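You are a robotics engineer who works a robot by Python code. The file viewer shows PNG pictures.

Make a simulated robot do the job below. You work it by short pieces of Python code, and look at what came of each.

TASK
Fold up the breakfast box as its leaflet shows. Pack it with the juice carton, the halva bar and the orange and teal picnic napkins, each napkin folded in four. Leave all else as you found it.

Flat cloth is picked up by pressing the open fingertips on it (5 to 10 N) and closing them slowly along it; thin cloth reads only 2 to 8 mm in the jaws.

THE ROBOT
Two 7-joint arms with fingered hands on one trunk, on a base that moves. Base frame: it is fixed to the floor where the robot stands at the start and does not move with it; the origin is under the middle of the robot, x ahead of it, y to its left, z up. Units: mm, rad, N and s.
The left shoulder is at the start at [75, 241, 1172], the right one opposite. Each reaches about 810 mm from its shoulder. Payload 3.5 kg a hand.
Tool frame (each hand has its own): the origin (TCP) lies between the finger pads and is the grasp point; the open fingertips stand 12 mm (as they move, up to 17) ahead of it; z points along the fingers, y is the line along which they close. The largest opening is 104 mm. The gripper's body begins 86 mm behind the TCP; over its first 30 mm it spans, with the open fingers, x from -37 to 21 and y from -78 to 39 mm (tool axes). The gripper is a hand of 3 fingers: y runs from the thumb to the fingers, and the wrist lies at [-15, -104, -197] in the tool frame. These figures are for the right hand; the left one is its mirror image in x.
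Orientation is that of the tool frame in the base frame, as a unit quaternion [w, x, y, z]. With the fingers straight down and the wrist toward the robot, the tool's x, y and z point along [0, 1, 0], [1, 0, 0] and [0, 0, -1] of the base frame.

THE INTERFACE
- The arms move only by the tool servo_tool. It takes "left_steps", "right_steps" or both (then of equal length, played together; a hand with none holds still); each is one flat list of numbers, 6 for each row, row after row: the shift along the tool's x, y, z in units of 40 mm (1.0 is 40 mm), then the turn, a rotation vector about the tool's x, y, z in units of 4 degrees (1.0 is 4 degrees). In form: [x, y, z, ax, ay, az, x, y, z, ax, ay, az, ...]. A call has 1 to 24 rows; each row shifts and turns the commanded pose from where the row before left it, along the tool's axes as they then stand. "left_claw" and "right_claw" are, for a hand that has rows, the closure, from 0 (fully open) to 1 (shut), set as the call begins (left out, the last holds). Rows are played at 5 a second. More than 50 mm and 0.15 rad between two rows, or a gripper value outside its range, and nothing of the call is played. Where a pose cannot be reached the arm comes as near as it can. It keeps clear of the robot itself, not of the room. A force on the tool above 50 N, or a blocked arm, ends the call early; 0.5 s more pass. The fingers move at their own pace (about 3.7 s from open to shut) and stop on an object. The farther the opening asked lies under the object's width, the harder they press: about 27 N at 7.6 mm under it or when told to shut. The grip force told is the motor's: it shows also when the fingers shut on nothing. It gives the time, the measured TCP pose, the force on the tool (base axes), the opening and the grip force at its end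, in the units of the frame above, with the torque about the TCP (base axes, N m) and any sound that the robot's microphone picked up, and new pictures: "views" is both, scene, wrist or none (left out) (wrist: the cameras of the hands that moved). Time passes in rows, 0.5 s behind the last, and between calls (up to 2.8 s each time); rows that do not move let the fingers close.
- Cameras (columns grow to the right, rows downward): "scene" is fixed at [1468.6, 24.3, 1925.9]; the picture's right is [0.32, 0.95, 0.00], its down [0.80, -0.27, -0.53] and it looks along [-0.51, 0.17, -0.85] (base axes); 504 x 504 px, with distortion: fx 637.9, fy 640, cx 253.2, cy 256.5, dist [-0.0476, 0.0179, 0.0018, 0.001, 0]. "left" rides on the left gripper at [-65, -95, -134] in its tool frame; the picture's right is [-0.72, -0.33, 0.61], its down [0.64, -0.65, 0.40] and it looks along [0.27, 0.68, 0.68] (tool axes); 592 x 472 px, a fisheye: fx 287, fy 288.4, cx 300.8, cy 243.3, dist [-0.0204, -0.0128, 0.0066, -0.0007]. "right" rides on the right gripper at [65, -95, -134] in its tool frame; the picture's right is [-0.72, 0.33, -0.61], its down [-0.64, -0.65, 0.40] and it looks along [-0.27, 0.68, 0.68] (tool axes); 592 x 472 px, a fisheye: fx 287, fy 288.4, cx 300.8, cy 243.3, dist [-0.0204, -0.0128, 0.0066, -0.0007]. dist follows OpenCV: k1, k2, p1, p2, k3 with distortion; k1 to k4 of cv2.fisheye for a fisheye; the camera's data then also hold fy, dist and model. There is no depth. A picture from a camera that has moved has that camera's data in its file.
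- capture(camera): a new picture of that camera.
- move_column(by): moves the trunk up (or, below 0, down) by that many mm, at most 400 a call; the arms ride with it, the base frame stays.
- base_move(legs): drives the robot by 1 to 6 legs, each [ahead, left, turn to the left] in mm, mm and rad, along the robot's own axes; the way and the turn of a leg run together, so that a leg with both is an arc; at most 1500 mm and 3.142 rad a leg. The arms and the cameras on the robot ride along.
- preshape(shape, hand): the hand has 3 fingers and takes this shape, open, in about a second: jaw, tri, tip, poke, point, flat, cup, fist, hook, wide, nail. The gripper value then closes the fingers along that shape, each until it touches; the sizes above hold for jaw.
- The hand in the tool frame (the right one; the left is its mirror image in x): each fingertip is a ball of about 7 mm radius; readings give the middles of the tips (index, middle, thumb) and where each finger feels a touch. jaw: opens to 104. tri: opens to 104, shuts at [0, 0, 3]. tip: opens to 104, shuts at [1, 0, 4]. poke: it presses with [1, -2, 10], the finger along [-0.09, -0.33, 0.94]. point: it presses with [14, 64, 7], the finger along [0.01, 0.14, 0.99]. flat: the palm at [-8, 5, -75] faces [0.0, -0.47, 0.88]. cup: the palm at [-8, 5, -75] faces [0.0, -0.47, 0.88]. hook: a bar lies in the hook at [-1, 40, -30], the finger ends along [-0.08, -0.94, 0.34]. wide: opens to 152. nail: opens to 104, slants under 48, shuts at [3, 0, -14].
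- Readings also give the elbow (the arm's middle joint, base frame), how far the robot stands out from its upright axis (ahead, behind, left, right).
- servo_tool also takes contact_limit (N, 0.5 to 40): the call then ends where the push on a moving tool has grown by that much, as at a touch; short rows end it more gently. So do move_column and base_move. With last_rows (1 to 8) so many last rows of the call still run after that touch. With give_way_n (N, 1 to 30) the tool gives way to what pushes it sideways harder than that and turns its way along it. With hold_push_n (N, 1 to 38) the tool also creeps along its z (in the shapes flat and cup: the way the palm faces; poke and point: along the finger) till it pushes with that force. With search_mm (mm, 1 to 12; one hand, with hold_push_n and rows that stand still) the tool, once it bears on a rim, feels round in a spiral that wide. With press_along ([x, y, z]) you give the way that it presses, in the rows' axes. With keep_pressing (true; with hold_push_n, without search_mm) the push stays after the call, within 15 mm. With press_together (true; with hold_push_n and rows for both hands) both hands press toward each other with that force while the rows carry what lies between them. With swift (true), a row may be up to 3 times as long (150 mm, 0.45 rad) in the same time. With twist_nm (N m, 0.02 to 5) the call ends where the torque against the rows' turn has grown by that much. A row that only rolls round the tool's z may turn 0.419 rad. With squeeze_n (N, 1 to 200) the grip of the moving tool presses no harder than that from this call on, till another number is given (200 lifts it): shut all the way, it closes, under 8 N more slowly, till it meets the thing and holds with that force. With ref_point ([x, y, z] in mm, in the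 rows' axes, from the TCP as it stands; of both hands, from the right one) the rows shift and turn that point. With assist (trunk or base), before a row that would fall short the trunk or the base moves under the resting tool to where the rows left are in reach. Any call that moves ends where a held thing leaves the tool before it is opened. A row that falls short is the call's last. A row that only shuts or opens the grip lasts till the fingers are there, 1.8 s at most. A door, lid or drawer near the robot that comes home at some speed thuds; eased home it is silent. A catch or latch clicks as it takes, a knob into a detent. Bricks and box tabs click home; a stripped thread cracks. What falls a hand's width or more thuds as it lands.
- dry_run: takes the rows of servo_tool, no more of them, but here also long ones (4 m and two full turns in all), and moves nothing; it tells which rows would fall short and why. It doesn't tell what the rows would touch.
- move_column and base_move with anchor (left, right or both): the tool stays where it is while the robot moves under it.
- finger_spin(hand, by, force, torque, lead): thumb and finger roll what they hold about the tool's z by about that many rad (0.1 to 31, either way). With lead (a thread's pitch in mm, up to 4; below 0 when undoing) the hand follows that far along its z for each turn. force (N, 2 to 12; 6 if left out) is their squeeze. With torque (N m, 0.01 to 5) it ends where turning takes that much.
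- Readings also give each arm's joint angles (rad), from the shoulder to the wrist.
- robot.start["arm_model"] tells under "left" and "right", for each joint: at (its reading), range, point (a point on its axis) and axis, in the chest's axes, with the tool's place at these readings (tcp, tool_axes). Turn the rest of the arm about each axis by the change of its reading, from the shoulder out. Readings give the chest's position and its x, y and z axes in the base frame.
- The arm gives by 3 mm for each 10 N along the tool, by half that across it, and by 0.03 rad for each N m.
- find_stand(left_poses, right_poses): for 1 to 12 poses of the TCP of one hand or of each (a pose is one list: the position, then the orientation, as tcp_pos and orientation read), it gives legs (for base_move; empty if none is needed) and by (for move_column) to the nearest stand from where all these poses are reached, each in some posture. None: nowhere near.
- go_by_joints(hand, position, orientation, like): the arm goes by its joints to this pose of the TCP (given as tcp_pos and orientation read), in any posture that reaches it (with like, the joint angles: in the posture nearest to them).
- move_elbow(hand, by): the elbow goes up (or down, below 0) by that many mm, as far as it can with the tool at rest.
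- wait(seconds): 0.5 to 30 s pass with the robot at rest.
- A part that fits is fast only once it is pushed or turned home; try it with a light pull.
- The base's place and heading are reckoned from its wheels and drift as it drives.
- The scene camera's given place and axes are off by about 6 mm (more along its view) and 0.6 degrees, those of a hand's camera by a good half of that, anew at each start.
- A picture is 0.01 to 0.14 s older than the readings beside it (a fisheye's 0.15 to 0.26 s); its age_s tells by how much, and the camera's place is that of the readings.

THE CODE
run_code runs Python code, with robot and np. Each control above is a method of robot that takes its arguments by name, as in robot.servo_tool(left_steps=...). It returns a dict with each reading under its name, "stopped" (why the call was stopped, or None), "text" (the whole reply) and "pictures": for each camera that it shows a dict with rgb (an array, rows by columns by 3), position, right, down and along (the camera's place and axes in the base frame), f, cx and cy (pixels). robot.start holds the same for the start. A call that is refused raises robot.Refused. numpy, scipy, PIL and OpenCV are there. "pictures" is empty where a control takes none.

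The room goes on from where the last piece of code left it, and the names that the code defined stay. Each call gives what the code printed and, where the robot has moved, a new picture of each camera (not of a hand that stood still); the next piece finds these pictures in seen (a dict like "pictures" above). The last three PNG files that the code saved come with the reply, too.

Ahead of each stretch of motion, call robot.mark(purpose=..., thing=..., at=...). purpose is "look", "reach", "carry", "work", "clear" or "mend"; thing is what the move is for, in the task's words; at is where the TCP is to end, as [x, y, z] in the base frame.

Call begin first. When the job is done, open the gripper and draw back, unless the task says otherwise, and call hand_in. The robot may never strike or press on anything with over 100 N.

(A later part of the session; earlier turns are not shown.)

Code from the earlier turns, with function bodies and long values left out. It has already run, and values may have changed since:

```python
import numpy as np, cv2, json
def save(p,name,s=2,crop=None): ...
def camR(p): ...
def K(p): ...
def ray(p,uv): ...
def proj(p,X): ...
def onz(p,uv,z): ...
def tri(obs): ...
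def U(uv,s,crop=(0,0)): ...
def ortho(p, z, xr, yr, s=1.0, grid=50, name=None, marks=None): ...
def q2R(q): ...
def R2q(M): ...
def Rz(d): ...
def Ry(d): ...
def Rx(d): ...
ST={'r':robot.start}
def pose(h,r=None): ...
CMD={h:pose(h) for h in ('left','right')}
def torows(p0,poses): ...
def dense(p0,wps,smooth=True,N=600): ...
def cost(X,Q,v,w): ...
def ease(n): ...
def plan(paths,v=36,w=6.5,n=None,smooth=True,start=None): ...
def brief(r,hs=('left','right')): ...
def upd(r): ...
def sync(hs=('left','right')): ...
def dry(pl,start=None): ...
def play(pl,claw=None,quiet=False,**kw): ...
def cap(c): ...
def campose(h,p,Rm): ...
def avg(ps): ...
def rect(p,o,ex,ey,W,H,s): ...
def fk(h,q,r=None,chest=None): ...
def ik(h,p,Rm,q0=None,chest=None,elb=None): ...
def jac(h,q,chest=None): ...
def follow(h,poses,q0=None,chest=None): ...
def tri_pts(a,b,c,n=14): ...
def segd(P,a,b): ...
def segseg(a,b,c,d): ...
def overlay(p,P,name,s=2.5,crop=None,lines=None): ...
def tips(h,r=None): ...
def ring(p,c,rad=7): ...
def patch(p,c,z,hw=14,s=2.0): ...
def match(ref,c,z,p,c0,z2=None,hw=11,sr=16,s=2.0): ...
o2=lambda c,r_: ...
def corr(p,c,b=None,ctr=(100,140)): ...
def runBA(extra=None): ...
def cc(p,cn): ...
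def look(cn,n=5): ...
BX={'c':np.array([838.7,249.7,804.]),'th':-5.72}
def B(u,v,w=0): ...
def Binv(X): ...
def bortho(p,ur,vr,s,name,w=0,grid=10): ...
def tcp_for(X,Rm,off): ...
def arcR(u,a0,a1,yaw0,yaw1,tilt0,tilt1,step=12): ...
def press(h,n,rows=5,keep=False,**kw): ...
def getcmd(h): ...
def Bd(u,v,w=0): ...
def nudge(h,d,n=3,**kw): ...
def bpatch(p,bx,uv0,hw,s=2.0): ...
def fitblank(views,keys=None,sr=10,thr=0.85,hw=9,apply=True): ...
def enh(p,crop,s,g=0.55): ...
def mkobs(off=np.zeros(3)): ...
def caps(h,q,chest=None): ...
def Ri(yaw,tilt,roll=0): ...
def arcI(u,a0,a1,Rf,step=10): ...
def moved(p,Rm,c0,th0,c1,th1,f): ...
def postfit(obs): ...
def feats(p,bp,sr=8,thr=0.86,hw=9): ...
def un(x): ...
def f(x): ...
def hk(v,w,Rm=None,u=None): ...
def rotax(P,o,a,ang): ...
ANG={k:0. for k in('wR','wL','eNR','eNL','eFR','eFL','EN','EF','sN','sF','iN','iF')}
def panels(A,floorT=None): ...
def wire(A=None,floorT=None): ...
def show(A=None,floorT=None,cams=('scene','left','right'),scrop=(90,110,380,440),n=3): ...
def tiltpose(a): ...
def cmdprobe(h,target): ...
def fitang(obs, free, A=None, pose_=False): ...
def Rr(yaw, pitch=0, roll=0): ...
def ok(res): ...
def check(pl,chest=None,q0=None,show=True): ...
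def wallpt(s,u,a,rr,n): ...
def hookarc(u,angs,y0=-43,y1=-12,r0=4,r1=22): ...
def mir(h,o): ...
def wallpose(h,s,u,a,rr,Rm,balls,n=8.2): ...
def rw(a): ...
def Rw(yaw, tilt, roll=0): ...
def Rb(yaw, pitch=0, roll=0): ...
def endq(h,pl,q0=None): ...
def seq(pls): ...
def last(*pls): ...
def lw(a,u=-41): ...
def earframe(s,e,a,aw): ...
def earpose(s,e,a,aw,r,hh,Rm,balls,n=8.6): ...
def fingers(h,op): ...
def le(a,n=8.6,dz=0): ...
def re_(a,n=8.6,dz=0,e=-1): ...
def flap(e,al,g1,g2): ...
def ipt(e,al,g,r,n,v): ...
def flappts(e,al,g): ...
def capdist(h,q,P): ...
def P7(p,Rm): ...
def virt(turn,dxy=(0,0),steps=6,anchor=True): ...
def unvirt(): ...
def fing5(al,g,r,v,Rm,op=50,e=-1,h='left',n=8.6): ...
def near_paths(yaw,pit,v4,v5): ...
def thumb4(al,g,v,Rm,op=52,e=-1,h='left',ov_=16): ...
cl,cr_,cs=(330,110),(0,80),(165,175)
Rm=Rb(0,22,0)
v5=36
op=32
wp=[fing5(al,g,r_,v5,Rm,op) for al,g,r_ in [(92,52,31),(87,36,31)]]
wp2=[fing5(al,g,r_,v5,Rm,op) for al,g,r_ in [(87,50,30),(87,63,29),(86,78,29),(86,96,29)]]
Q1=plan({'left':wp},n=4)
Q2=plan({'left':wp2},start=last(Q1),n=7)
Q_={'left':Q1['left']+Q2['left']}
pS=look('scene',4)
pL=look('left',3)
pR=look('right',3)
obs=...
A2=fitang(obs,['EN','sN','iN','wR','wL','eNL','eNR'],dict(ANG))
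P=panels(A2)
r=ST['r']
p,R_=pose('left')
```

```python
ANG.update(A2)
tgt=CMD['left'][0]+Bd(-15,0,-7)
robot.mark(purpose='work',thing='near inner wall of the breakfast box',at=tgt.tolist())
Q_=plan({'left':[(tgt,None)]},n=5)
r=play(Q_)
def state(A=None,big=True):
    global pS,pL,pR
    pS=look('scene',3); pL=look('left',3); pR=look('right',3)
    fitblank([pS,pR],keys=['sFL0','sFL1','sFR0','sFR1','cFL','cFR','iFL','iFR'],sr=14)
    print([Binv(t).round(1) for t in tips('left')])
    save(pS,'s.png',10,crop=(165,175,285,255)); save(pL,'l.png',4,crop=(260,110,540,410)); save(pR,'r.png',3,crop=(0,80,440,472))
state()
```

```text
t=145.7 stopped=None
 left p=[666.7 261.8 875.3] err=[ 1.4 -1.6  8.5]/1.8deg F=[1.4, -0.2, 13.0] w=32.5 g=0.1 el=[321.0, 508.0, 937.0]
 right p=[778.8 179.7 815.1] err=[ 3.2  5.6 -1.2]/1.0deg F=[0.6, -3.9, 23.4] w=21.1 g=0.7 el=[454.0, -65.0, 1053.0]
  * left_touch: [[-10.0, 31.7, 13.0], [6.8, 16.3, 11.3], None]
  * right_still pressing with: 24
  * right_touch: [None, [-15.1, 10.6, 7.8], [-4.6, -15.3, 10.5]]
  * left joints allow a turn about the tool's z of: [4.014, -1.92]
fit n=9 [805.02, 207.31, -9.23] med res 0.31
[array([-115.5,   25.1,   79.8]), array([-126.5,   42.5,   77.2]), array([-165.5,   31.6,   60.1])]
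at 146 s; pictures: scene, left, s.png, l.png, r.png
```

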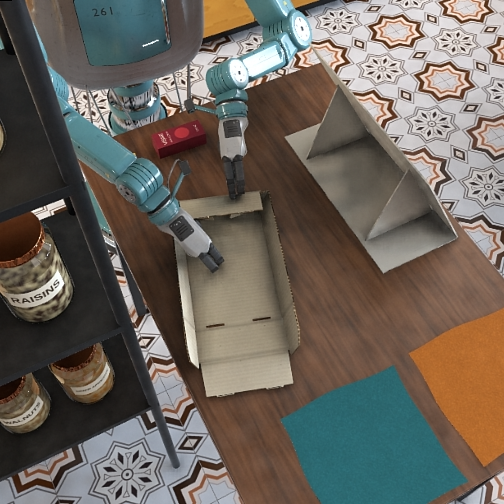

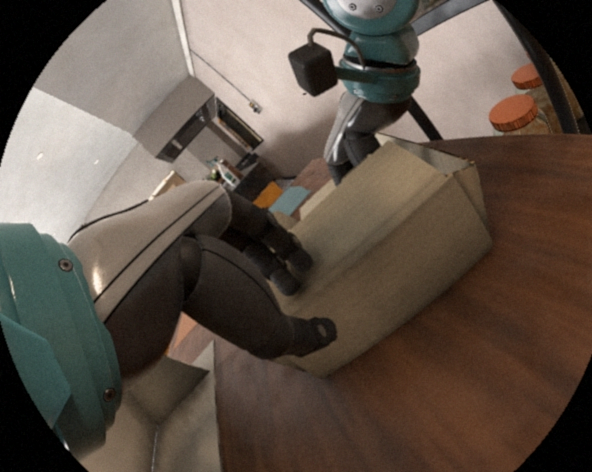

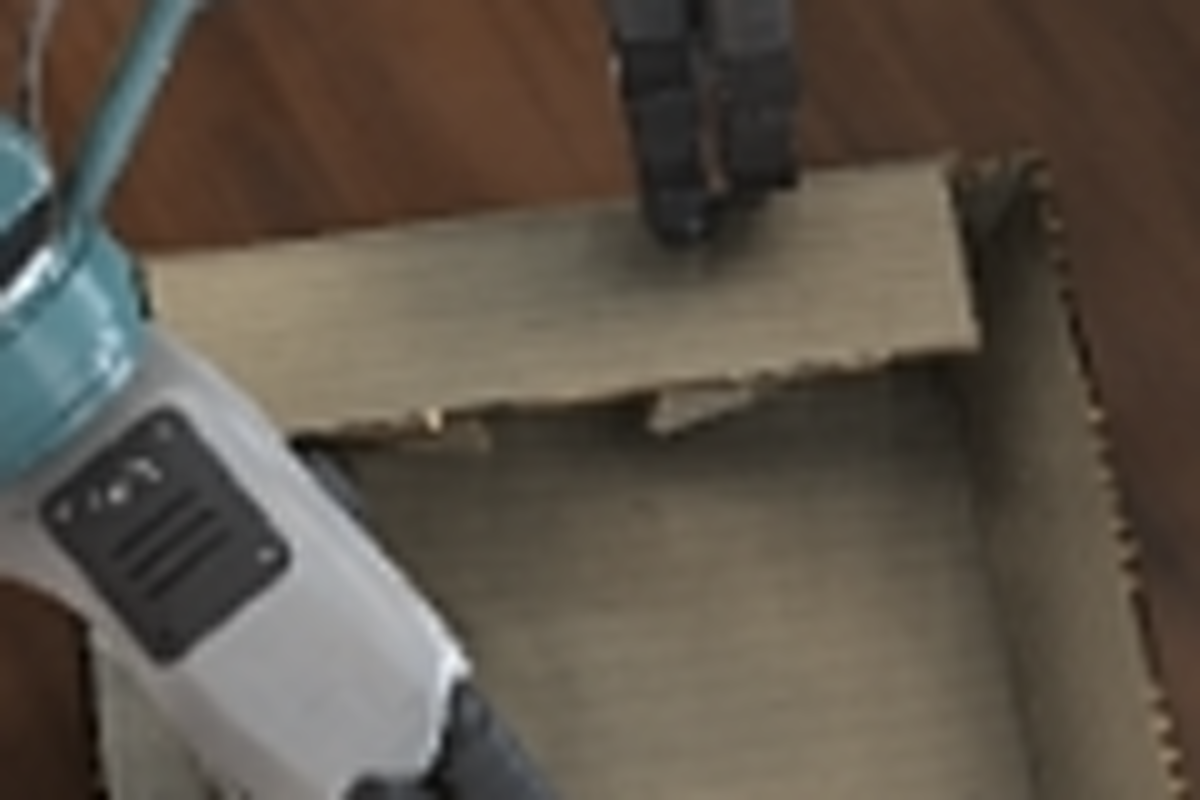

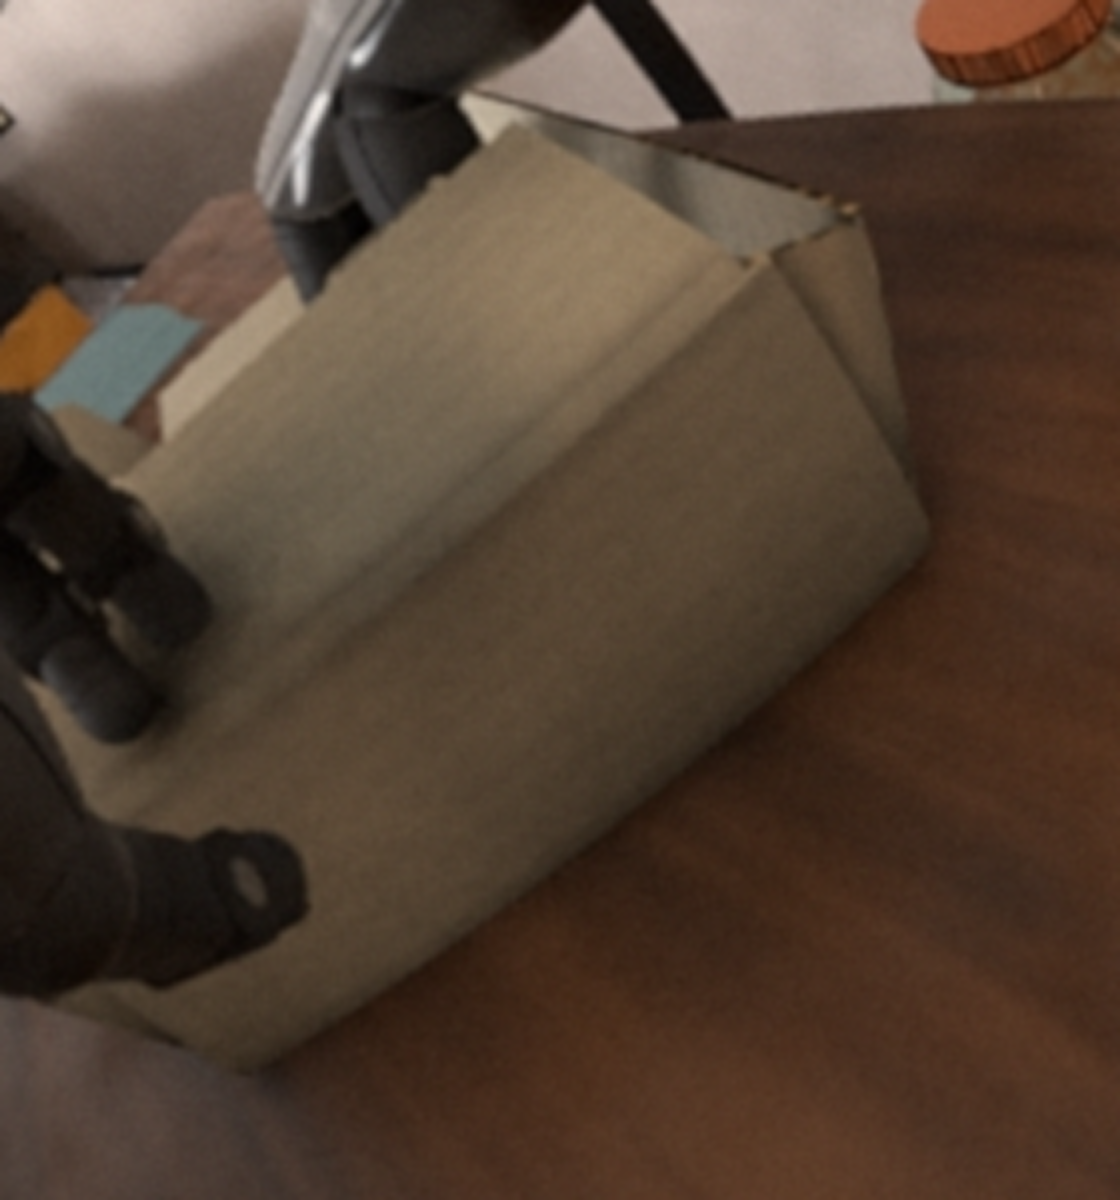

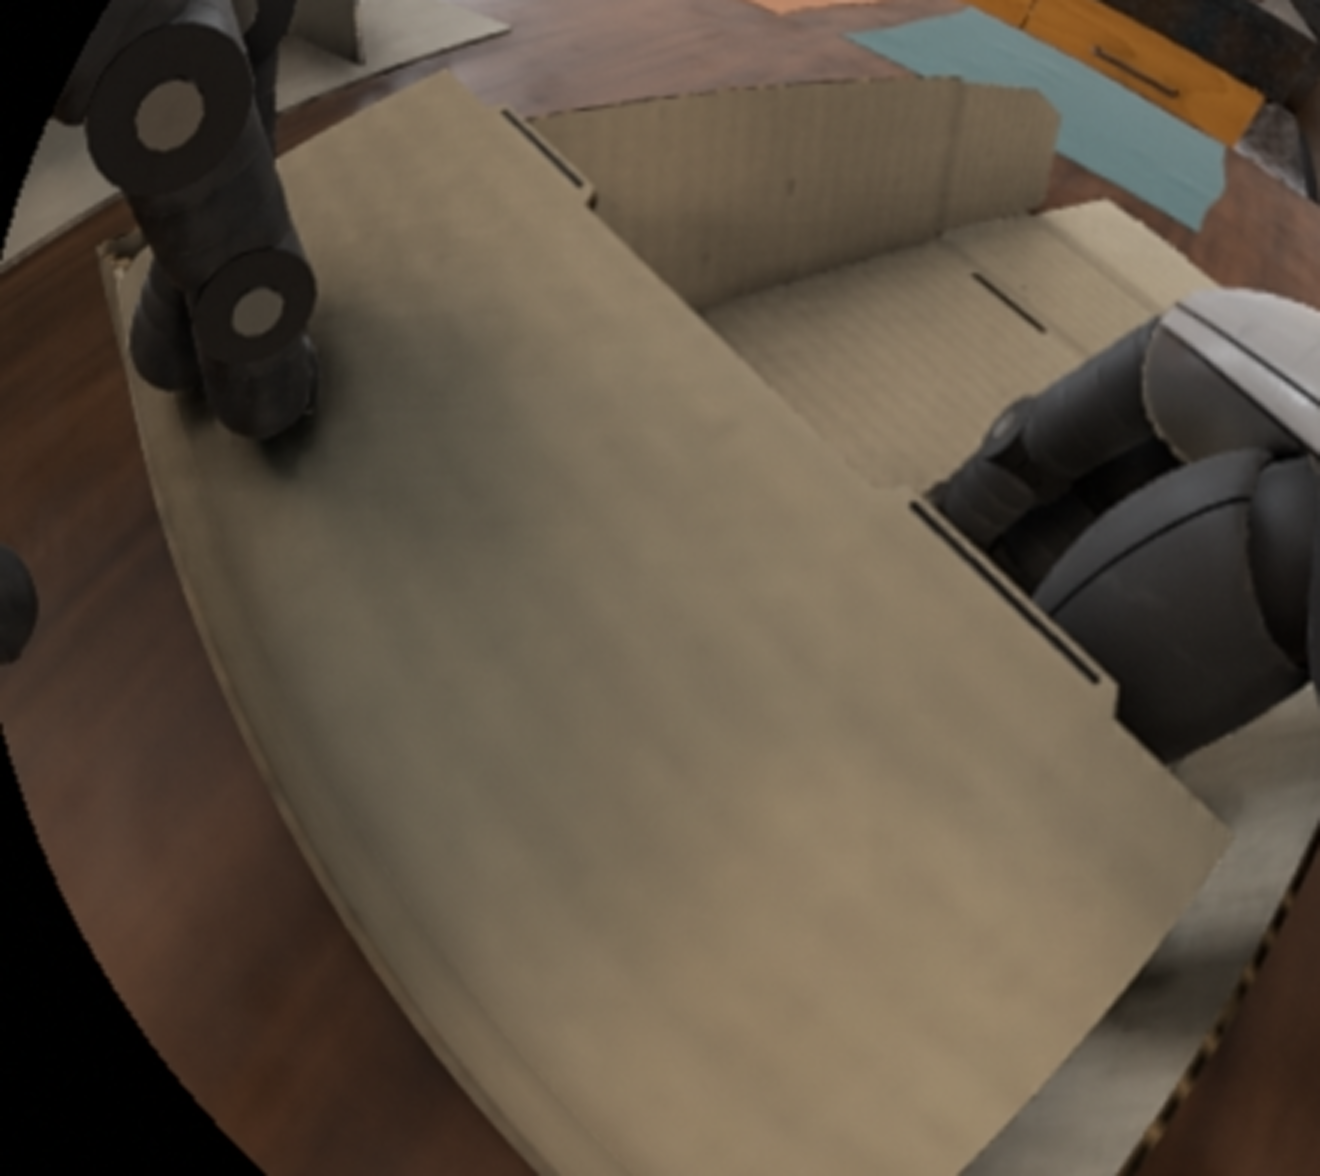

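```python
getcmd('right')
A3=dict(ANG); A3.update(EN=96,sN=41,iN=24); ANG.update(A3)
def boxpts(A,keys,n=12):
    P=panels(A); out=[]
    for k in keys:
        V=P[k]; c=V.mean(0)
        for i in range(len(V)):
            a,b=V[i],V[(i+1)%len(V)]
            m=max(2,int(np.linalg.norm(b-a)/5))
            E=a+(b-a)*np.linspace(0,1,m)[:,None]
            out+= [E,(E+c)/2]
    return np.concatenate(out)
FP=np.concatenate([flappts(-1,96,65),boxpts(A3,['iN'])]); WP=boxpts(A3,['wR'])
q=np.array(ST['r']['right_joint angles']); print(capdist('right',q,FP),capdist('right',q,WP))
def sweep(h,pl,P,q0=None):
    return [capdist(h,x[0],P) for x in follow(h,pl[h],q0)]
for wp in ([(B(-6,-29,30),Rb(32,3,16)),(B(-3,-36,62),Rb(36,3,14)),(B(-6,-62,92),Rb(36,4,14)),(B(-30,-118,92),Rb(20,8,12))],
           [(B(-2,-29,30),Rb(26,3,14)),(B(4,-36,62),Rb(28,3,12)),(B(2,-62,92),Rb(28,4,12)),(B(-30,-120,92),Rb(18,8,12))]):
    pl=plan({'right':wp},v=16,w=4); check(pl)
    print([min(d['th'],d['hand'],d['cam']) for d in sweep('right',pl,FP)],[min(d['th'],d['fing']) for d in sweep('right',pl,WP)])
```

```text
{'up': 296, 'fore': 75, 'wr': 23, 'cam': 59, 'hand': 21, 'fing': 72, 'th': 3} {'up': 282, 'fore': 86, 'wr': 45, 'cam': 84, 'hand': 33, 'fing': 55, 'th': 19}
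right n 14 err 12.8 {'stand': (299, 'fing', 3), 'shelf': (9, 'fore', 9), 'table': (99, 'wr', 0)} el [ 450.4 -187.5 1085.2] q [1.4, 0.39, -1.41, 1.35, 0.77, -0.88, 1.03] margin 0.17
 arms apart (51, 'hand', 'cam', 0)
[10, 11, 7, 0, 6, 22, 31, 39, 43, 48, 52, 57, 60, 61] [17, 19, 22, 25, 34, 46, 54, 61, 61, 63, 63, 62, 62, 63]
right n 14 err 2.6 {'stand': (302, 'fing', 1), 'shelf': (23, 'fore', 9), 'table': (99, 'wr', 0)} el [ 449.7 -187.4 1082.8] q [1.39, 0.39, -1.39, 1.36, 0.73, -0.91, 1.07] margin 0.10
 arms apart (45, 'hand', 'cam', 2)
[9, 10, 9, 6, 11, 19, 28, 36, 39, 41, 46, 52, 58, 62] [18, 22, 28, 32, 39, 46, 53, 60, 61, 60, 62, 62, 62, 63]
at 146 s; pictures: scene
```

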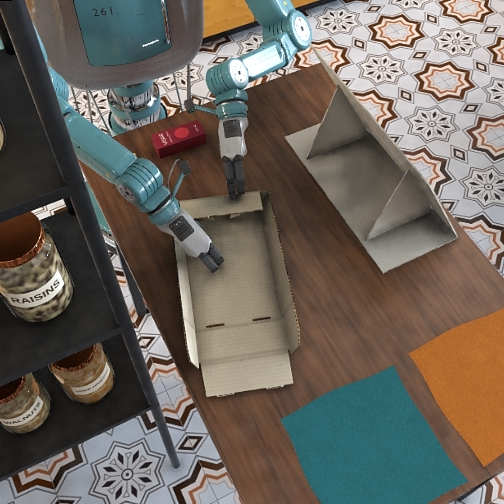

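```python
IX=np.array([6,19.5,4.])
RW=Rb(10,8,12)
wp=[(B(-4,-29,30),Rb(25,3,14)),(B(2,-36,62),Rb(26,4,12)),(B(0,-62,92),Rb(26,5,11)),(B(-50,-115,92),Rb(14,8,11)),(tcp_for(B(-92,-124,72),RW,IX),RW),(tcp_for(B(-95,-120,52),RW,IX),RW)]
S1=plan({'right':wp},v=22,w=4)
S2=plan({'right':[(tcp_for(B(-95,-92.5,52),RW,IX),RW)]},start=last(S1),n=6)
seq([S1,S2]); print(len(S1['right']))
print([min(d['th'],d['hand'],d['cam']) for d in sweep('right',S1,FP)],[min(d['th'],d['fing']) for d in sweep('right',S1,WP)])
if seq.good:
    robot.mark(purpose='reach',thing='right long wall of the breakfast box',at=wp[-1][0].tolist())
    r=play(S1,claw={'right':1-24/104})
    if not r['stopped']:
        robot.mark(purpose='work',thing='right long wall of the breakfast box',at=S2['right'][-1][0].tolist())
        r=play(S2,contact_limit=10)
    print([Binv(t).round(1) for t in tips('right')])
    state()
    save(pR,'r.png',2)
```

```text
right n 15 err 0.0 {'stand': (303, 'fing', 1), 'shelf': (35, 'fore', 6), 'table': (102, 'wr', 0)} el [ 428.5 -211.  1052.3] q [1.27, 0.48, -1.47, 1.73, 0.41, -1.15, 1.5] margin 0.23
 arms apart (43, 'hand', 'cam', 1)
right n 6 err 0.0 {'stand': (304, 'cam', 5), 'shelf': (99, 'wr', 0), 'table': (150, 'wr', 5)} el [ 437.2 -186.  1050.1] q [1.27, 0.39, -1.47, 1.66, 0.41, -1.17, 1.51] margin 0.79
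 arms apart (36, 'cam', 'cam', 5)
15
[9, 9, 5, 10, 23, 35, 37, 42, 51, 60, 67, 66, 66, 55, 49] [19, 26, 34, 42, 52, 61, 60, 60, 62, 63, 62, 59, 52, 38, 31]
t=149.9 stopped=None
 left p=[667.6 262.3 875.7] err=[ 2.3 -1.1  8.9]/1.7deg F=[-1.0, -0.6, 15.5] w=30.4 g=0.1 el=[321.0, 508.0, 937.0]
 right p=[672.2  98.1 854.3] err=[-0.   0.4 -0.5]/0.3deg F=[-0.3, -0.4, -0.1] w=25.1 g=0.0 el=[431.0, -211.0, 1052.0]
  * left_touch: [[-9.7, 22.9, 12.1], [8.3, 20.7, 11.9], None]
  * right joints allow a turn about the tool's z of: [2.094, -0.873]
t=151.7 stopped=None
 left p=[666.2 263.4 874.1] err=[0.9 0.  7.3]/1.4deg F=[-4.6, 2.9, 14.0] w=32.5 g=0.0 el=[320.0, 508.0, 937.0]
 right p=[676.7 122.6 855.2] err=[ 0.1 -2.2  0.4]/0.6deg F=[-0.8, -5.7, 2.3] w=24.2 g=0.1 el=[438.0, -187.0, 1048.0]
  * left_touch: [[-10.3, 20.5, 10.9], [8.4, 18.1, 11.0], None]
  * right_touch: [[10.9, 23.7, 1.8], None, None]
  * right joints allow a turn about the tool's z of: [1.92, -0.873]
[array([-95.4, -95.1,  52.4]), array([ -91.1, -110.5,   49.8]), array([-132.1, -106. ,   46.2])]
fit n=10 [806.83, 209.17, -9.43] med res 0.36
[array([-127.4,   25.3,   76.8]), array([-126.6,   41.7,   77. ]), array([-167.9,   30.4,   59. ])]
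at 152 s; pictures: scene, right, s.png, l.png, r.png
```

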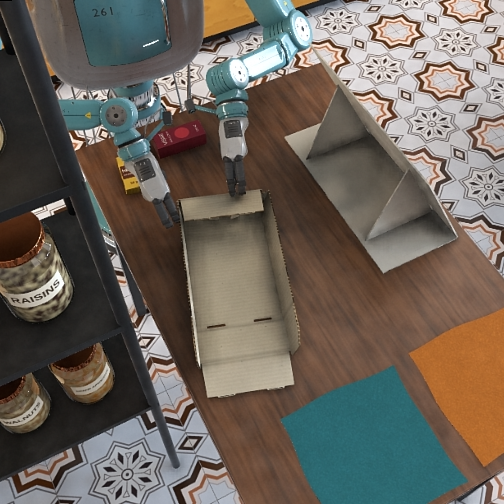

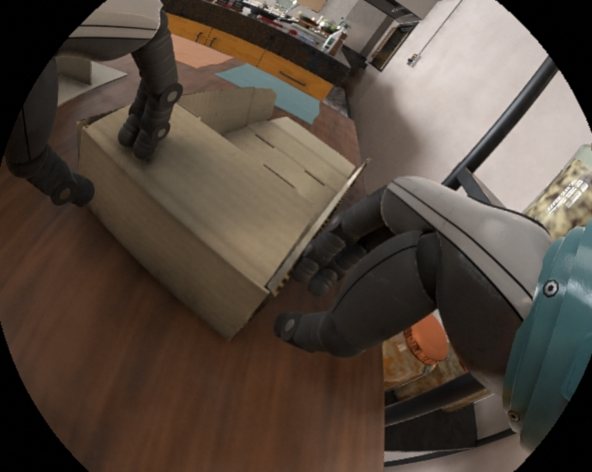

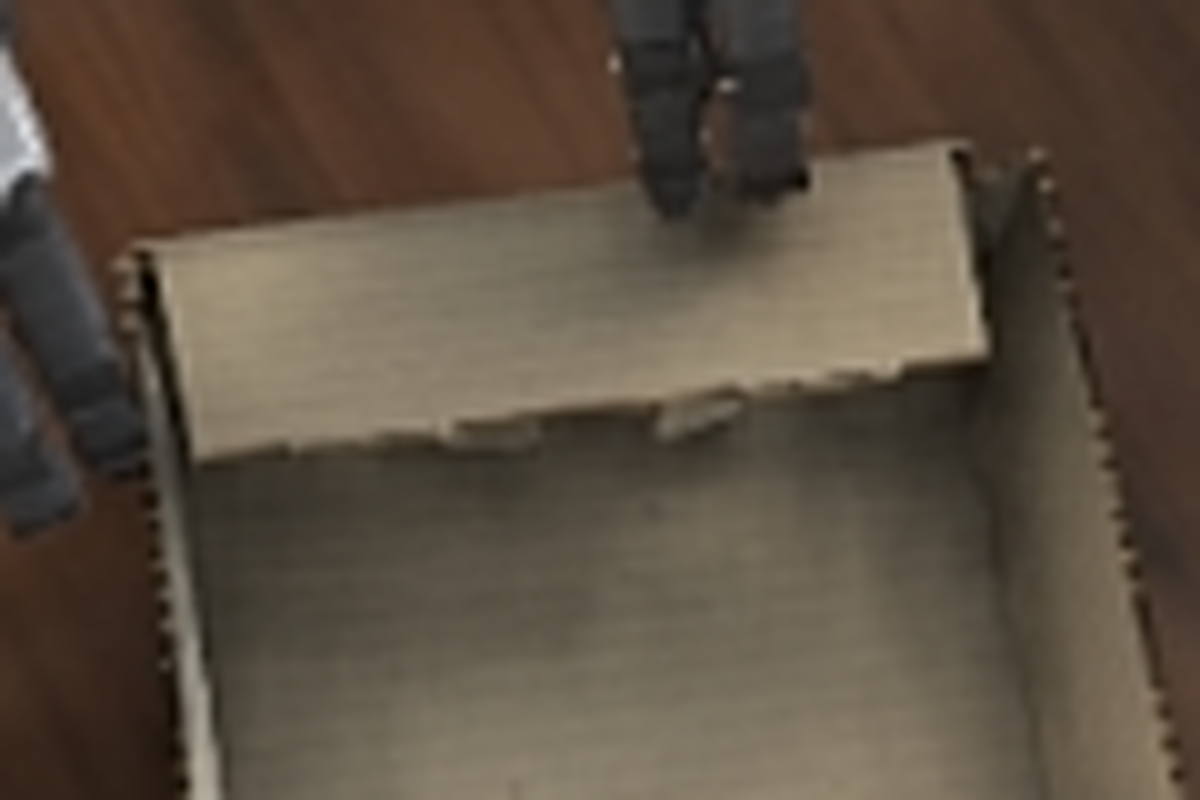

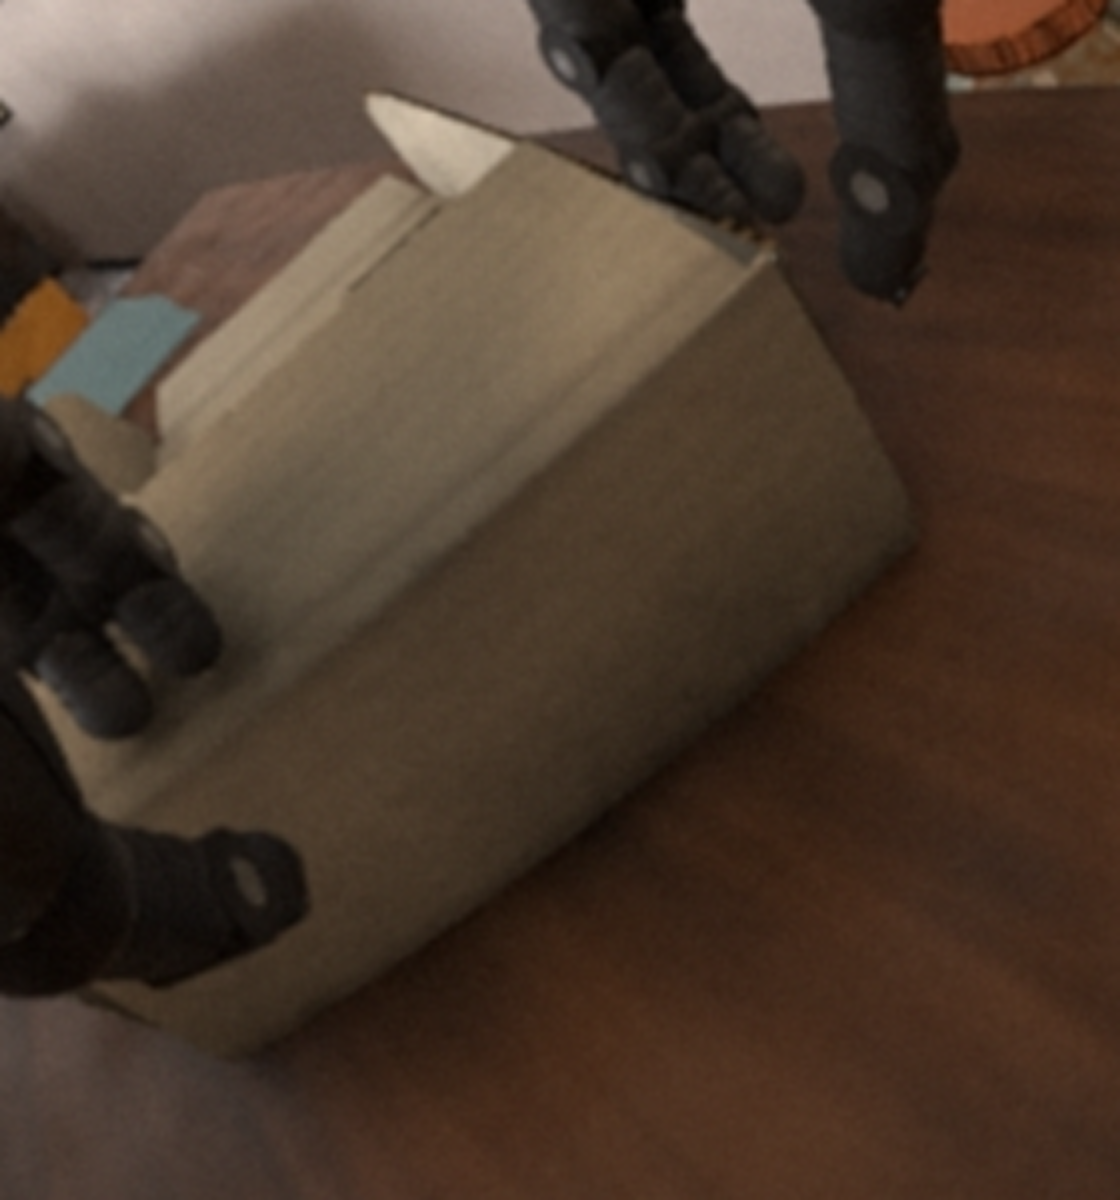

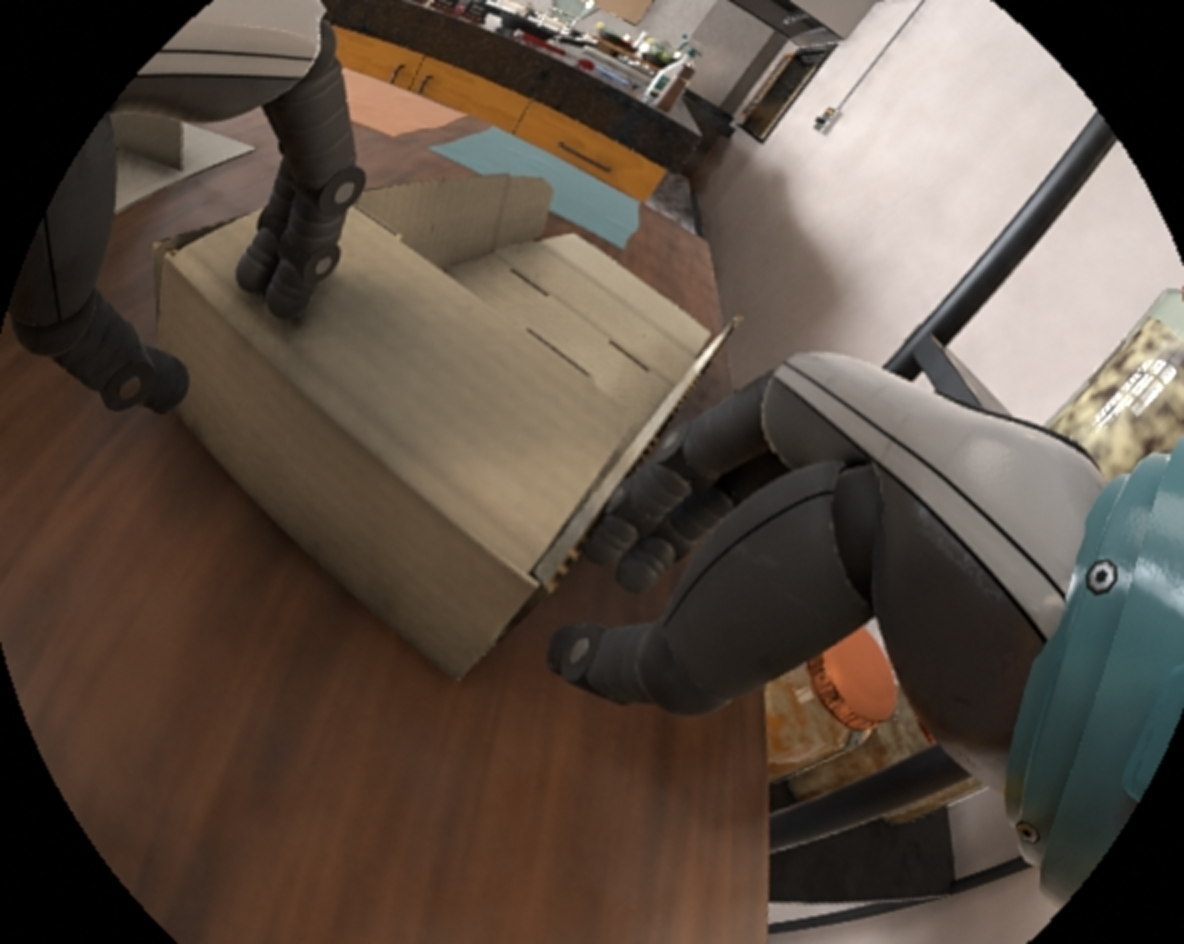

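```python
cl=(260,110)
obs=[(pL,'iN',1,U((518,143),4,cl)),(pL,'EN',1,U((775,255),4,cl)),
     (pR,'iN',2,U((352,207),2)),(pR,'EN',1,U((540,585),2)),(pR,'EN',2,U((165,252),2)),(pR,'wL',3,U((155,243),2)),(pR,'wR',3,U((552,588),2)),
     (pS,'iN',2,U((988,357),10,cs)),(pS,'iN',1,U((192,462),10,cs)),(pS,'EN',2,U((968,142),10,cs)),(pS,'EN',1,U((135,245),10,cs)),(pS,'wL',3,U((1040,153),10,cs)),(pS,'wR',3,U((122,260),10,cs)),
     (pS,'eNL',2,U((660,438),10,cs)),(pS,'eNR',2,U((538,442),10,cs))]
A2=fitang(obs,['EN','sN','iN','wR','wL','eNL','eNR'],dict(ANG))
pS=look('scene',6)
P=panels(A2)
overlay(pS,[B(0,0,0)],'s.png',12,(175,185,275,240),lines=[np.r_[P[k],P[k][:1]] for k in ('eNL','eNR')])
save(pS,'s2.png',12,crop=(175,185,275,240))
```

```text
{'EN': np.float64(91.8), 'sN': np.float64(74.3), 'iN': np.float64(-0.0), 'wR': np.float64(85.1), 'wL': np.float64(75.2), 'eNL': np.float64(116.0), 'eNR': np.float64(106.7)} res [2.2, -0.0, -2.3, 1.0, -16.4, -9.0, -1.9, -0.0, 1.4, 2.0, -0.9, -0.2, -1.7, 1.4, 0.0, 1.0, -0.0, 0.7, -0.4, 0.9, -0.4, 1.0, -0.7, -0.5, -0.8, -0.3, -0.3, 0.2, -0.4, -0.1] [806.8 209.2 802.8] -9.43
at 152 s; pictures: s.png, s2.png
```

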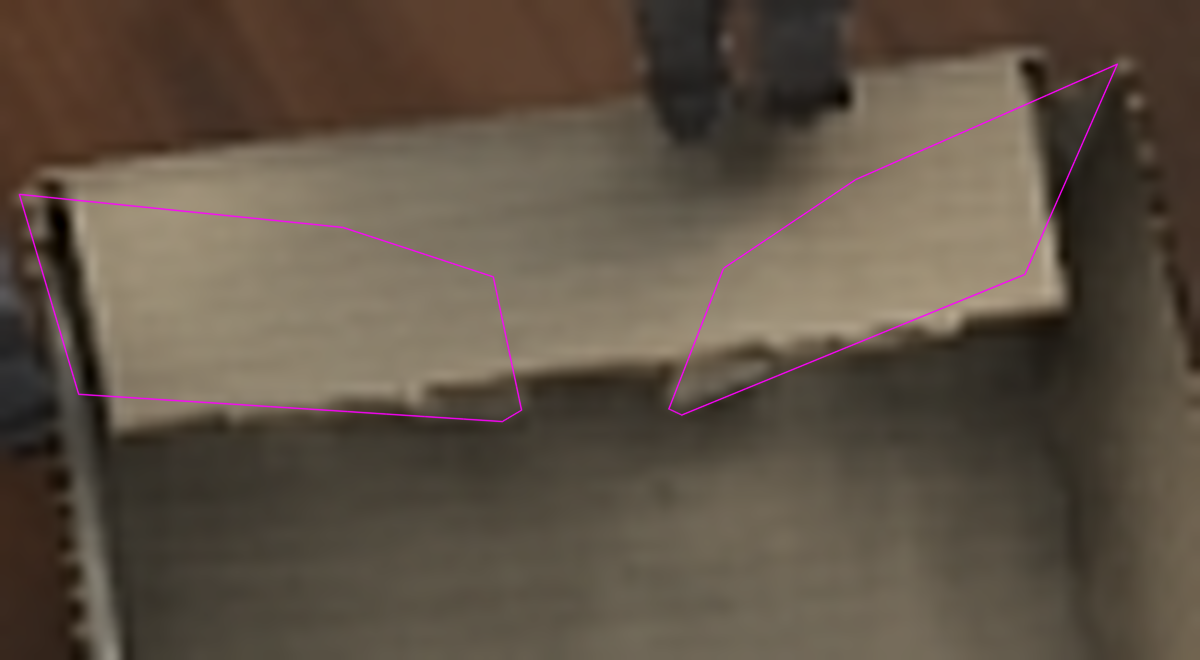

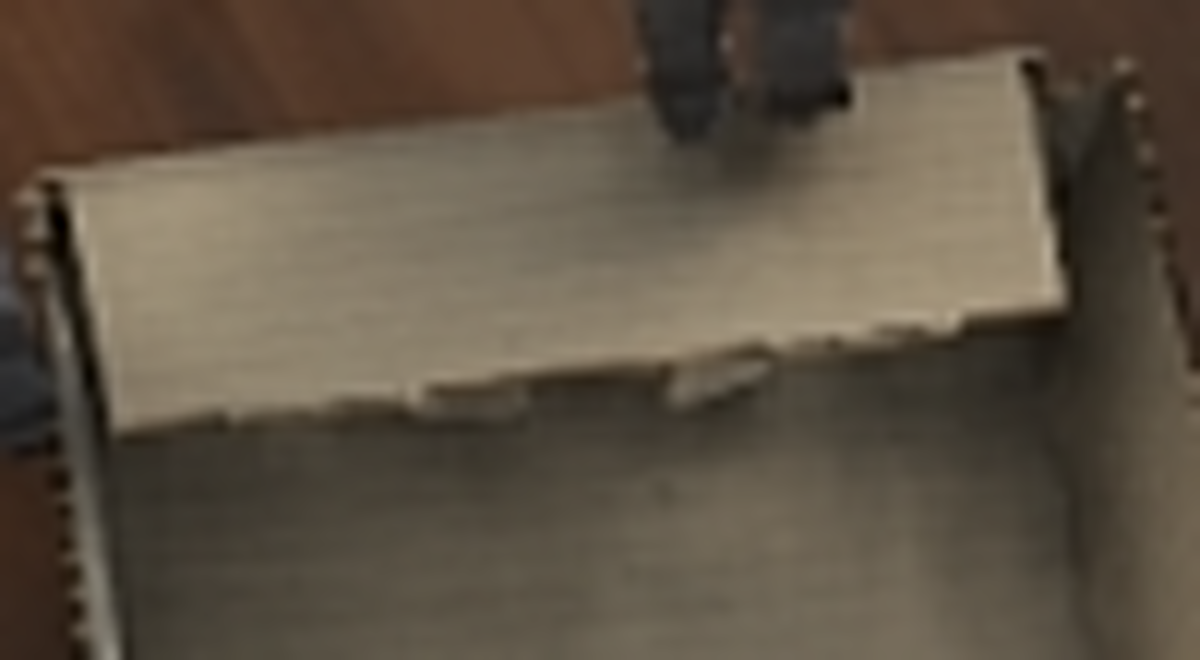

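```python
ANG.update(A2); ANG.update(sN=55,iN=19)
tgt=CMD['right'][0]+Bd(0,7,0)
robot.mark(purpose='work',thing='right long wall of the breakfast box',at=tgt.tolist())
r=play(plan({'right':[(tgt,None)]},n=3),contact_limit=9)
pS=look('scene',6); pR=look('right',3)
fitblank([pS,pR],keys=['sFL0','sFL1','sFR0','sFR1','cFL','cFR','iFL','iFR'],sr=14)
print([Binv(t).round(1) for t in tips('right')],[Binv(t).round(1) for t in tips('left')])
save(pS,'s2.png',12,crop=(175,185,275,240)); save(pR,'r.png',3,crop=(0,80,400,360))
```

```text
t=152.8 stopped=None
 left p=[666.6 264.4 873.3] err=[1.3 1.  6.5]/1.5deg F=[-3.5, 4.2, 12.5] w=32.5 g=0.0 el=[320.0, 508.0, 937.0]
 right p=[679.  128.7 854.7] err=[ 1.2 -3.  -0.1]/0.7deg F=[0.3, -6.1, 0.1] w=25.7 g=0.1 el=[440.0, -181.0, 1047.0]
  * left_touch: [[-10.0, 25.0, 12.5], [8.6, 21.3, 12.3], None]
  * right_touch: [[10.7, 23.1, 5.3], None, None]
  * right joints allow a turn about the tool's z of: [1.92, -0.873]
fit n=11 [810.25, 208.98, -10.29] med res 0.18
[array([-97.2, -93.1,  51.9]), array([ -92.7, -108.4,   49.3]), array([-133.8, -104.6,   45.7])] [array([-127.7,   23.6,   76.2]), array([-128.1,   40.2,   76.3]), array([-171.5,   28.4,   58.2])]
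at 153 s; pictures: scene, right, s2.png, r.png
```

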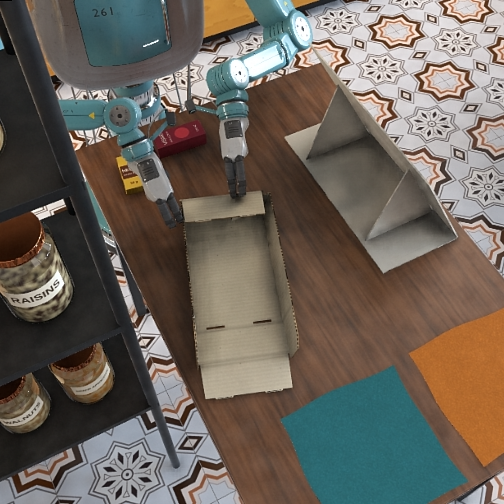

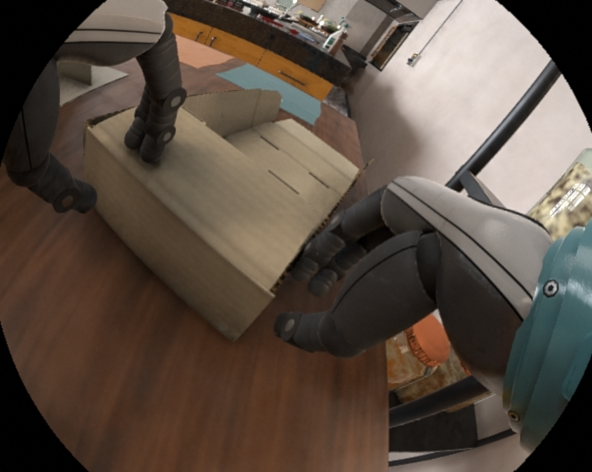

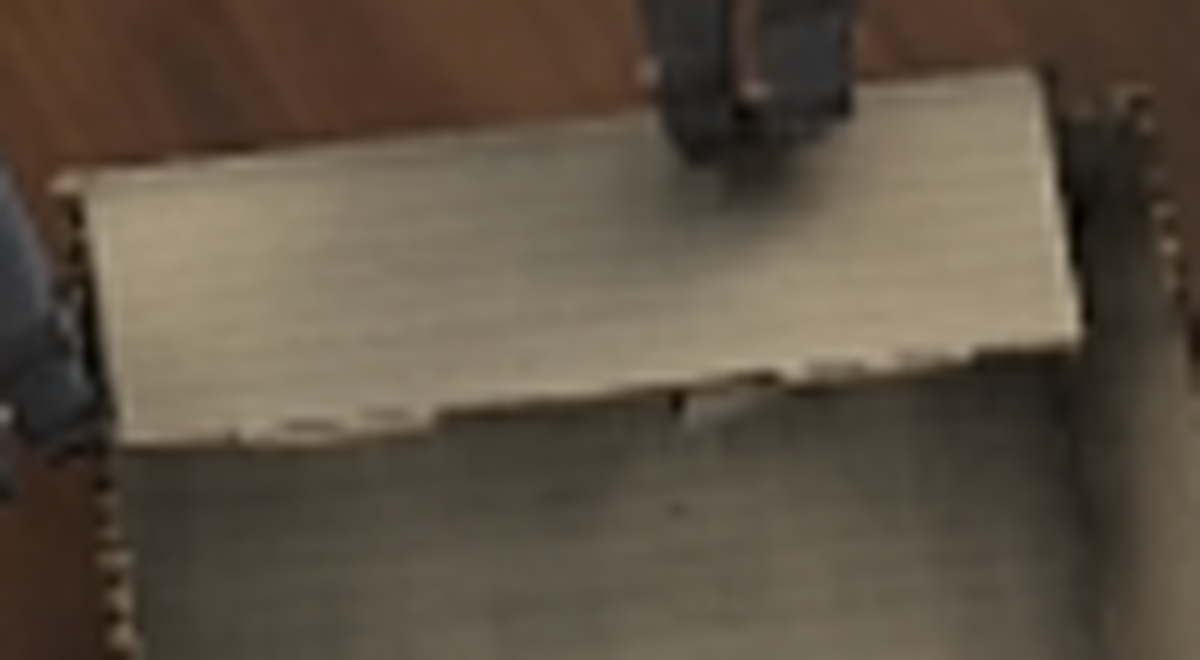

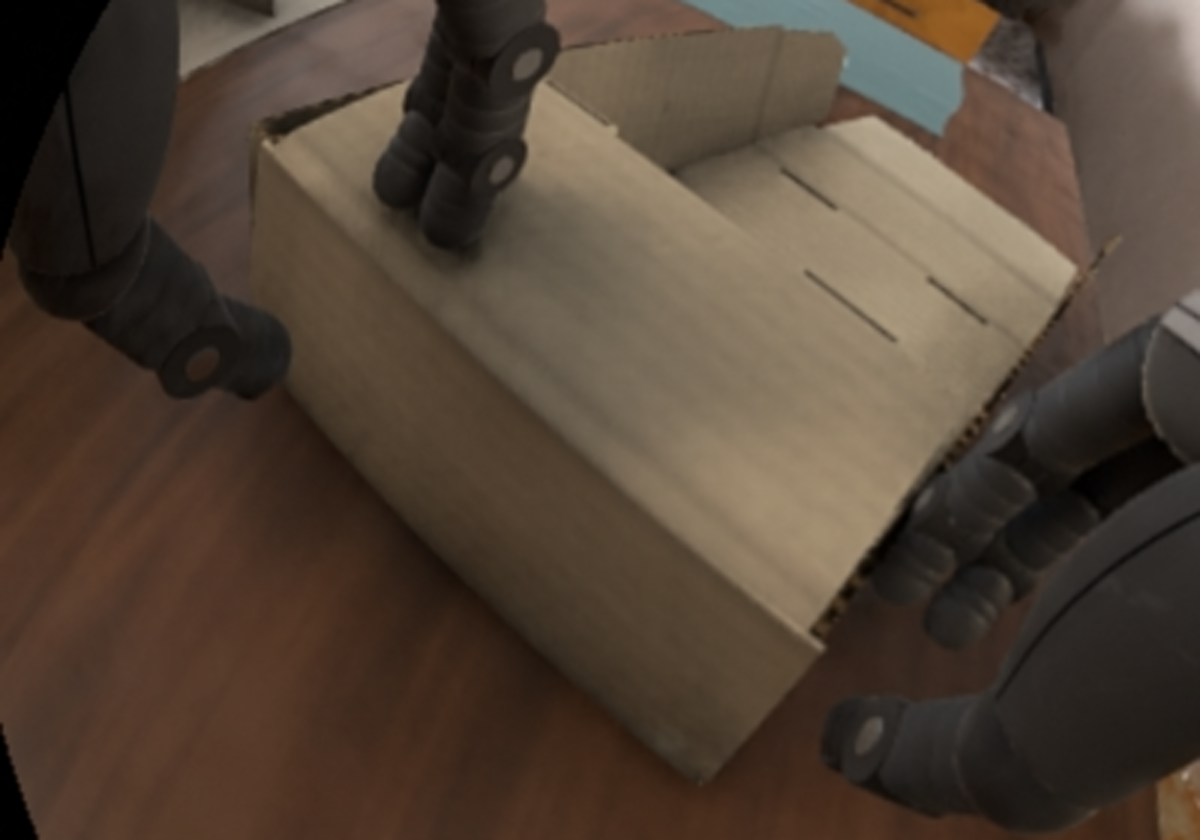

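```python
cr2=(0,80)
obs=[(pR,'EN',1,U((822,648),3,cr2)),(pR,'EN',2,U((265,140),3,cr2)),(pR,'wL',3,U((262,124),3,cr2)),
     (pS,'iN',2,U((1080,338),12,(175,185))),(pS,'iN',1,U((122,443),12,(175,185))),(pS,'EN',1,U((52,182),12,(175,185))),(pS,'wL',3,U((1135,92),12,(175,185))),(pS,'eNL',2,U((683,425),12,(175,185)))]
A3=dict(ANG); A3.update(wR=90.5,eNR=90,sN=55,iN=22)
A2=fitang(obs,['EN','iN','wL','eNL'],A3); ANG.update(A2)
P=panels(ANG); pi=[Binv(x) for x in P['iN']]; print(np.round(pi,1))
d_=pi[1]-pi[0]; d_[1]=0; d_/=np.linalg.norm(d_); no_=np.array([-d_[2],0,d_[0]])
RF=Rb(24,22,4); opR=54; FR=np.array([-11,7.5+opR/2,4])
X=pi[0]+44*d_+7.0*no_; X[1]=-58
pF=tcp_for(B(*X),RF,FR)
p0,R0=CMD['right']
T1=plan({'right':[(p0+Bd(-2,-14,14),Rb(13,11,10)),(p0+Bd(-8,-8,42),Rb(20,18,7)),(pF+Bd(-3,-8,24),RF),(pF,RF)]},v=18,w=4)
seq([T1]); print(len(T1['right']))
for p,R_ in T1['right']: print([Binv(p+R_@np.array(b)).round(0).tolist() for b in ([6,34,4],[-11,34,4],[0,-35,3])])
```

```text
{'EN': np.float64(91.0), 'iN': np.float64(22.4), 'wL': np.float64(77.7), 'eNL': np.float64(115.4)} res [0.7, 0.8, 0.4, 1.4, -3.5, 0.2, -0.2, -0.2, -0.3, 0.2, 0.0, 0.6, -1.0, -1.2, -0.8, 0.5] [810.3 209.  802.8] -10.29
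[[-131.2  -84.    67.4]
 [ -69.   -81.    80.3]
 [ -69.    81.    80.3]
 [-131.2   84.    67.4]]
right n 10 err 0.0 {'stand': (273, 'cam', 7), 'shelf': (119, 'wr', 1), 'table': (150, 'cam', 9)} el [ 444.6 -162.5 1048.5] q [1.29, 0.31, -1.55, 1.7, 0.14, -1.16, 1.46] margin 0.67
 arms apart (-11, 'cam', 'cam', 9)
10
[[-85.0, -92.0, 58.0], [-81.0, -109.0, 55.0], [-151.0, -110.0, 48.0]]
[[-86.0, -100.0, 68.0], [-82.0, -117.0, 65.0], [-152.0, -119.0, 55.0]]
[[-90.0, -99.0, 82.0], [-85.0, -115.0, 79.0], [-154.0, -120.0, 66.0]]
[[-93.0, -96.0, 94.0], [-88.0, -112.0, 92.0], [-155.0, -119.0, 76.0]]
[[-95.0, -90.0, 102.0], [-89.0, -106.0, 100.0], [-156.0, -116.0, 81.0]]
[[-98.0, -74.0, 106.0], [-91.0, -90.0, 104.0], [-156.0, -102.0, 82.0]]
[[-100.0, -58.0, 108.0], [-93.0, -73.0, 106.0], [-157.0, -87.0, 83.0]]
[[-99.0, -46.0, 101.0], [-92.0, -61.0, 100.0], [-156.0, -76.0, 76.0]]
[[-98.0, -43.0, 90.0], [-91.0, -59.0, 88.0], [-155.0, -73.0, 64.0]]
[[-97.0, -43.0, 84.0], [-90.0, -58.0, 83.0], [-154.0, -73.0, 59.0]]
at 153 s; pictures: none, as the robot has not moved
```

```python
RF=Rb(26,22,8); X[1]=-61; pF=tcp_for(B(*X),RF,FR)
T1=plan({'right':[(p0+Bd(-2,-14,14),Rb(13,11,11)),(p0+Bd(-8,-10,42),Rb(21,18,9)),(pF+Bd(-3,-8,24),RF),(pF,RF)]},v=18,w=4)
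pL0,RL0=CMD['left']; FLp=np.array([2.5,22,11.]); c0=pL0+RL0@FLp
RL1=Rb(-8,22,-7)
pl_l=plan({'left':[(c0-RL1@FLp+Bd(1.5,0,0.5),RL1)]},n=6)['left']
T1['left']=pl_l+[pl_l[-1]]*(len(T1['right'])-6)
seq([T1])
if seq.good:
    robot.mark(purpose='reach',thing='near inner wall of the breakfast box',at=pF.tolist())
    r=play(T1,claw={'right':1-opR/104})
    pS=look('scene',4); pR=look('right',2); pL=look('left',2)
    fitblank([pS],keys=['sFL0','sFL1','sFR0','sFR1','cFL','cFR','iFL','iFR'],sr=14)
    print([Binv(t).round(1) for t in tips('right')],[Binv(t).round(1) for t in tips('left')])
    save(pS,'s2.png',10,crop=(165,175,285,245))
```

```text
left n 9 err 0.0 {'stand': (59, 'fore', 8), 'shelf': (294, 'hand', 0), 'table': (83, 'up', 0)} el [316.2 540.9 956.2] q [0.65, 0.61, -0.74, 1.92, 0.31, -0.9, 0.7] margin 0.55
right n 9 err 0.0 {'stand': (288, 'cam', 7), 'shelf': (117, 'wr', 1), 'table': (153, 'wr', 0)} el [ 438.8 -178.4 1045.3] q [1.27, 0.37, -1.53, 1.73, 0.15, -1.06, 1.47] margin 0.66
 arms apart (40, 'cam', 'cam', 0)
t=155.1 stopped=None
 left p=[669.1 267.7 875.3] err=[1.7 0.5 7.7]/1.5deg F=[-4.3, 2.3, 13.3] w=31.3 g=0.1 el=[317.0, 542.0, 956.0]
 right p=[675.1 168.3 878.5] err=[-0.6  0.7  0.1]/0.3deg F=[-0.1, 0.4, -0.4] w=54.2 g=0.1 el=[441.0, -178.0, 1046.0]
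  * left_touch: [None, [15.3, 19.4, 11.0], None]
  * left joints allow a turn about the tool's z of: [0.698, -2.094]
  * right joints allow a turn about the tool's z of: [2.443, -2.793]
fit n=6 [812.94, 212.24, -9.31] med res 0.15
[array([-100.7,  -47.2,   86.1]), array([-94.3, -62.9,  82.8]), array([-157.8,  -76.8,   59.3])] [array([-129.2,   23.4,   78.6]), array([-128. ,   39.2,   76.8]), array([-171.2,   33.2,   60.3])]
at 155 s; pictures: scene, right, left, s2.png
```

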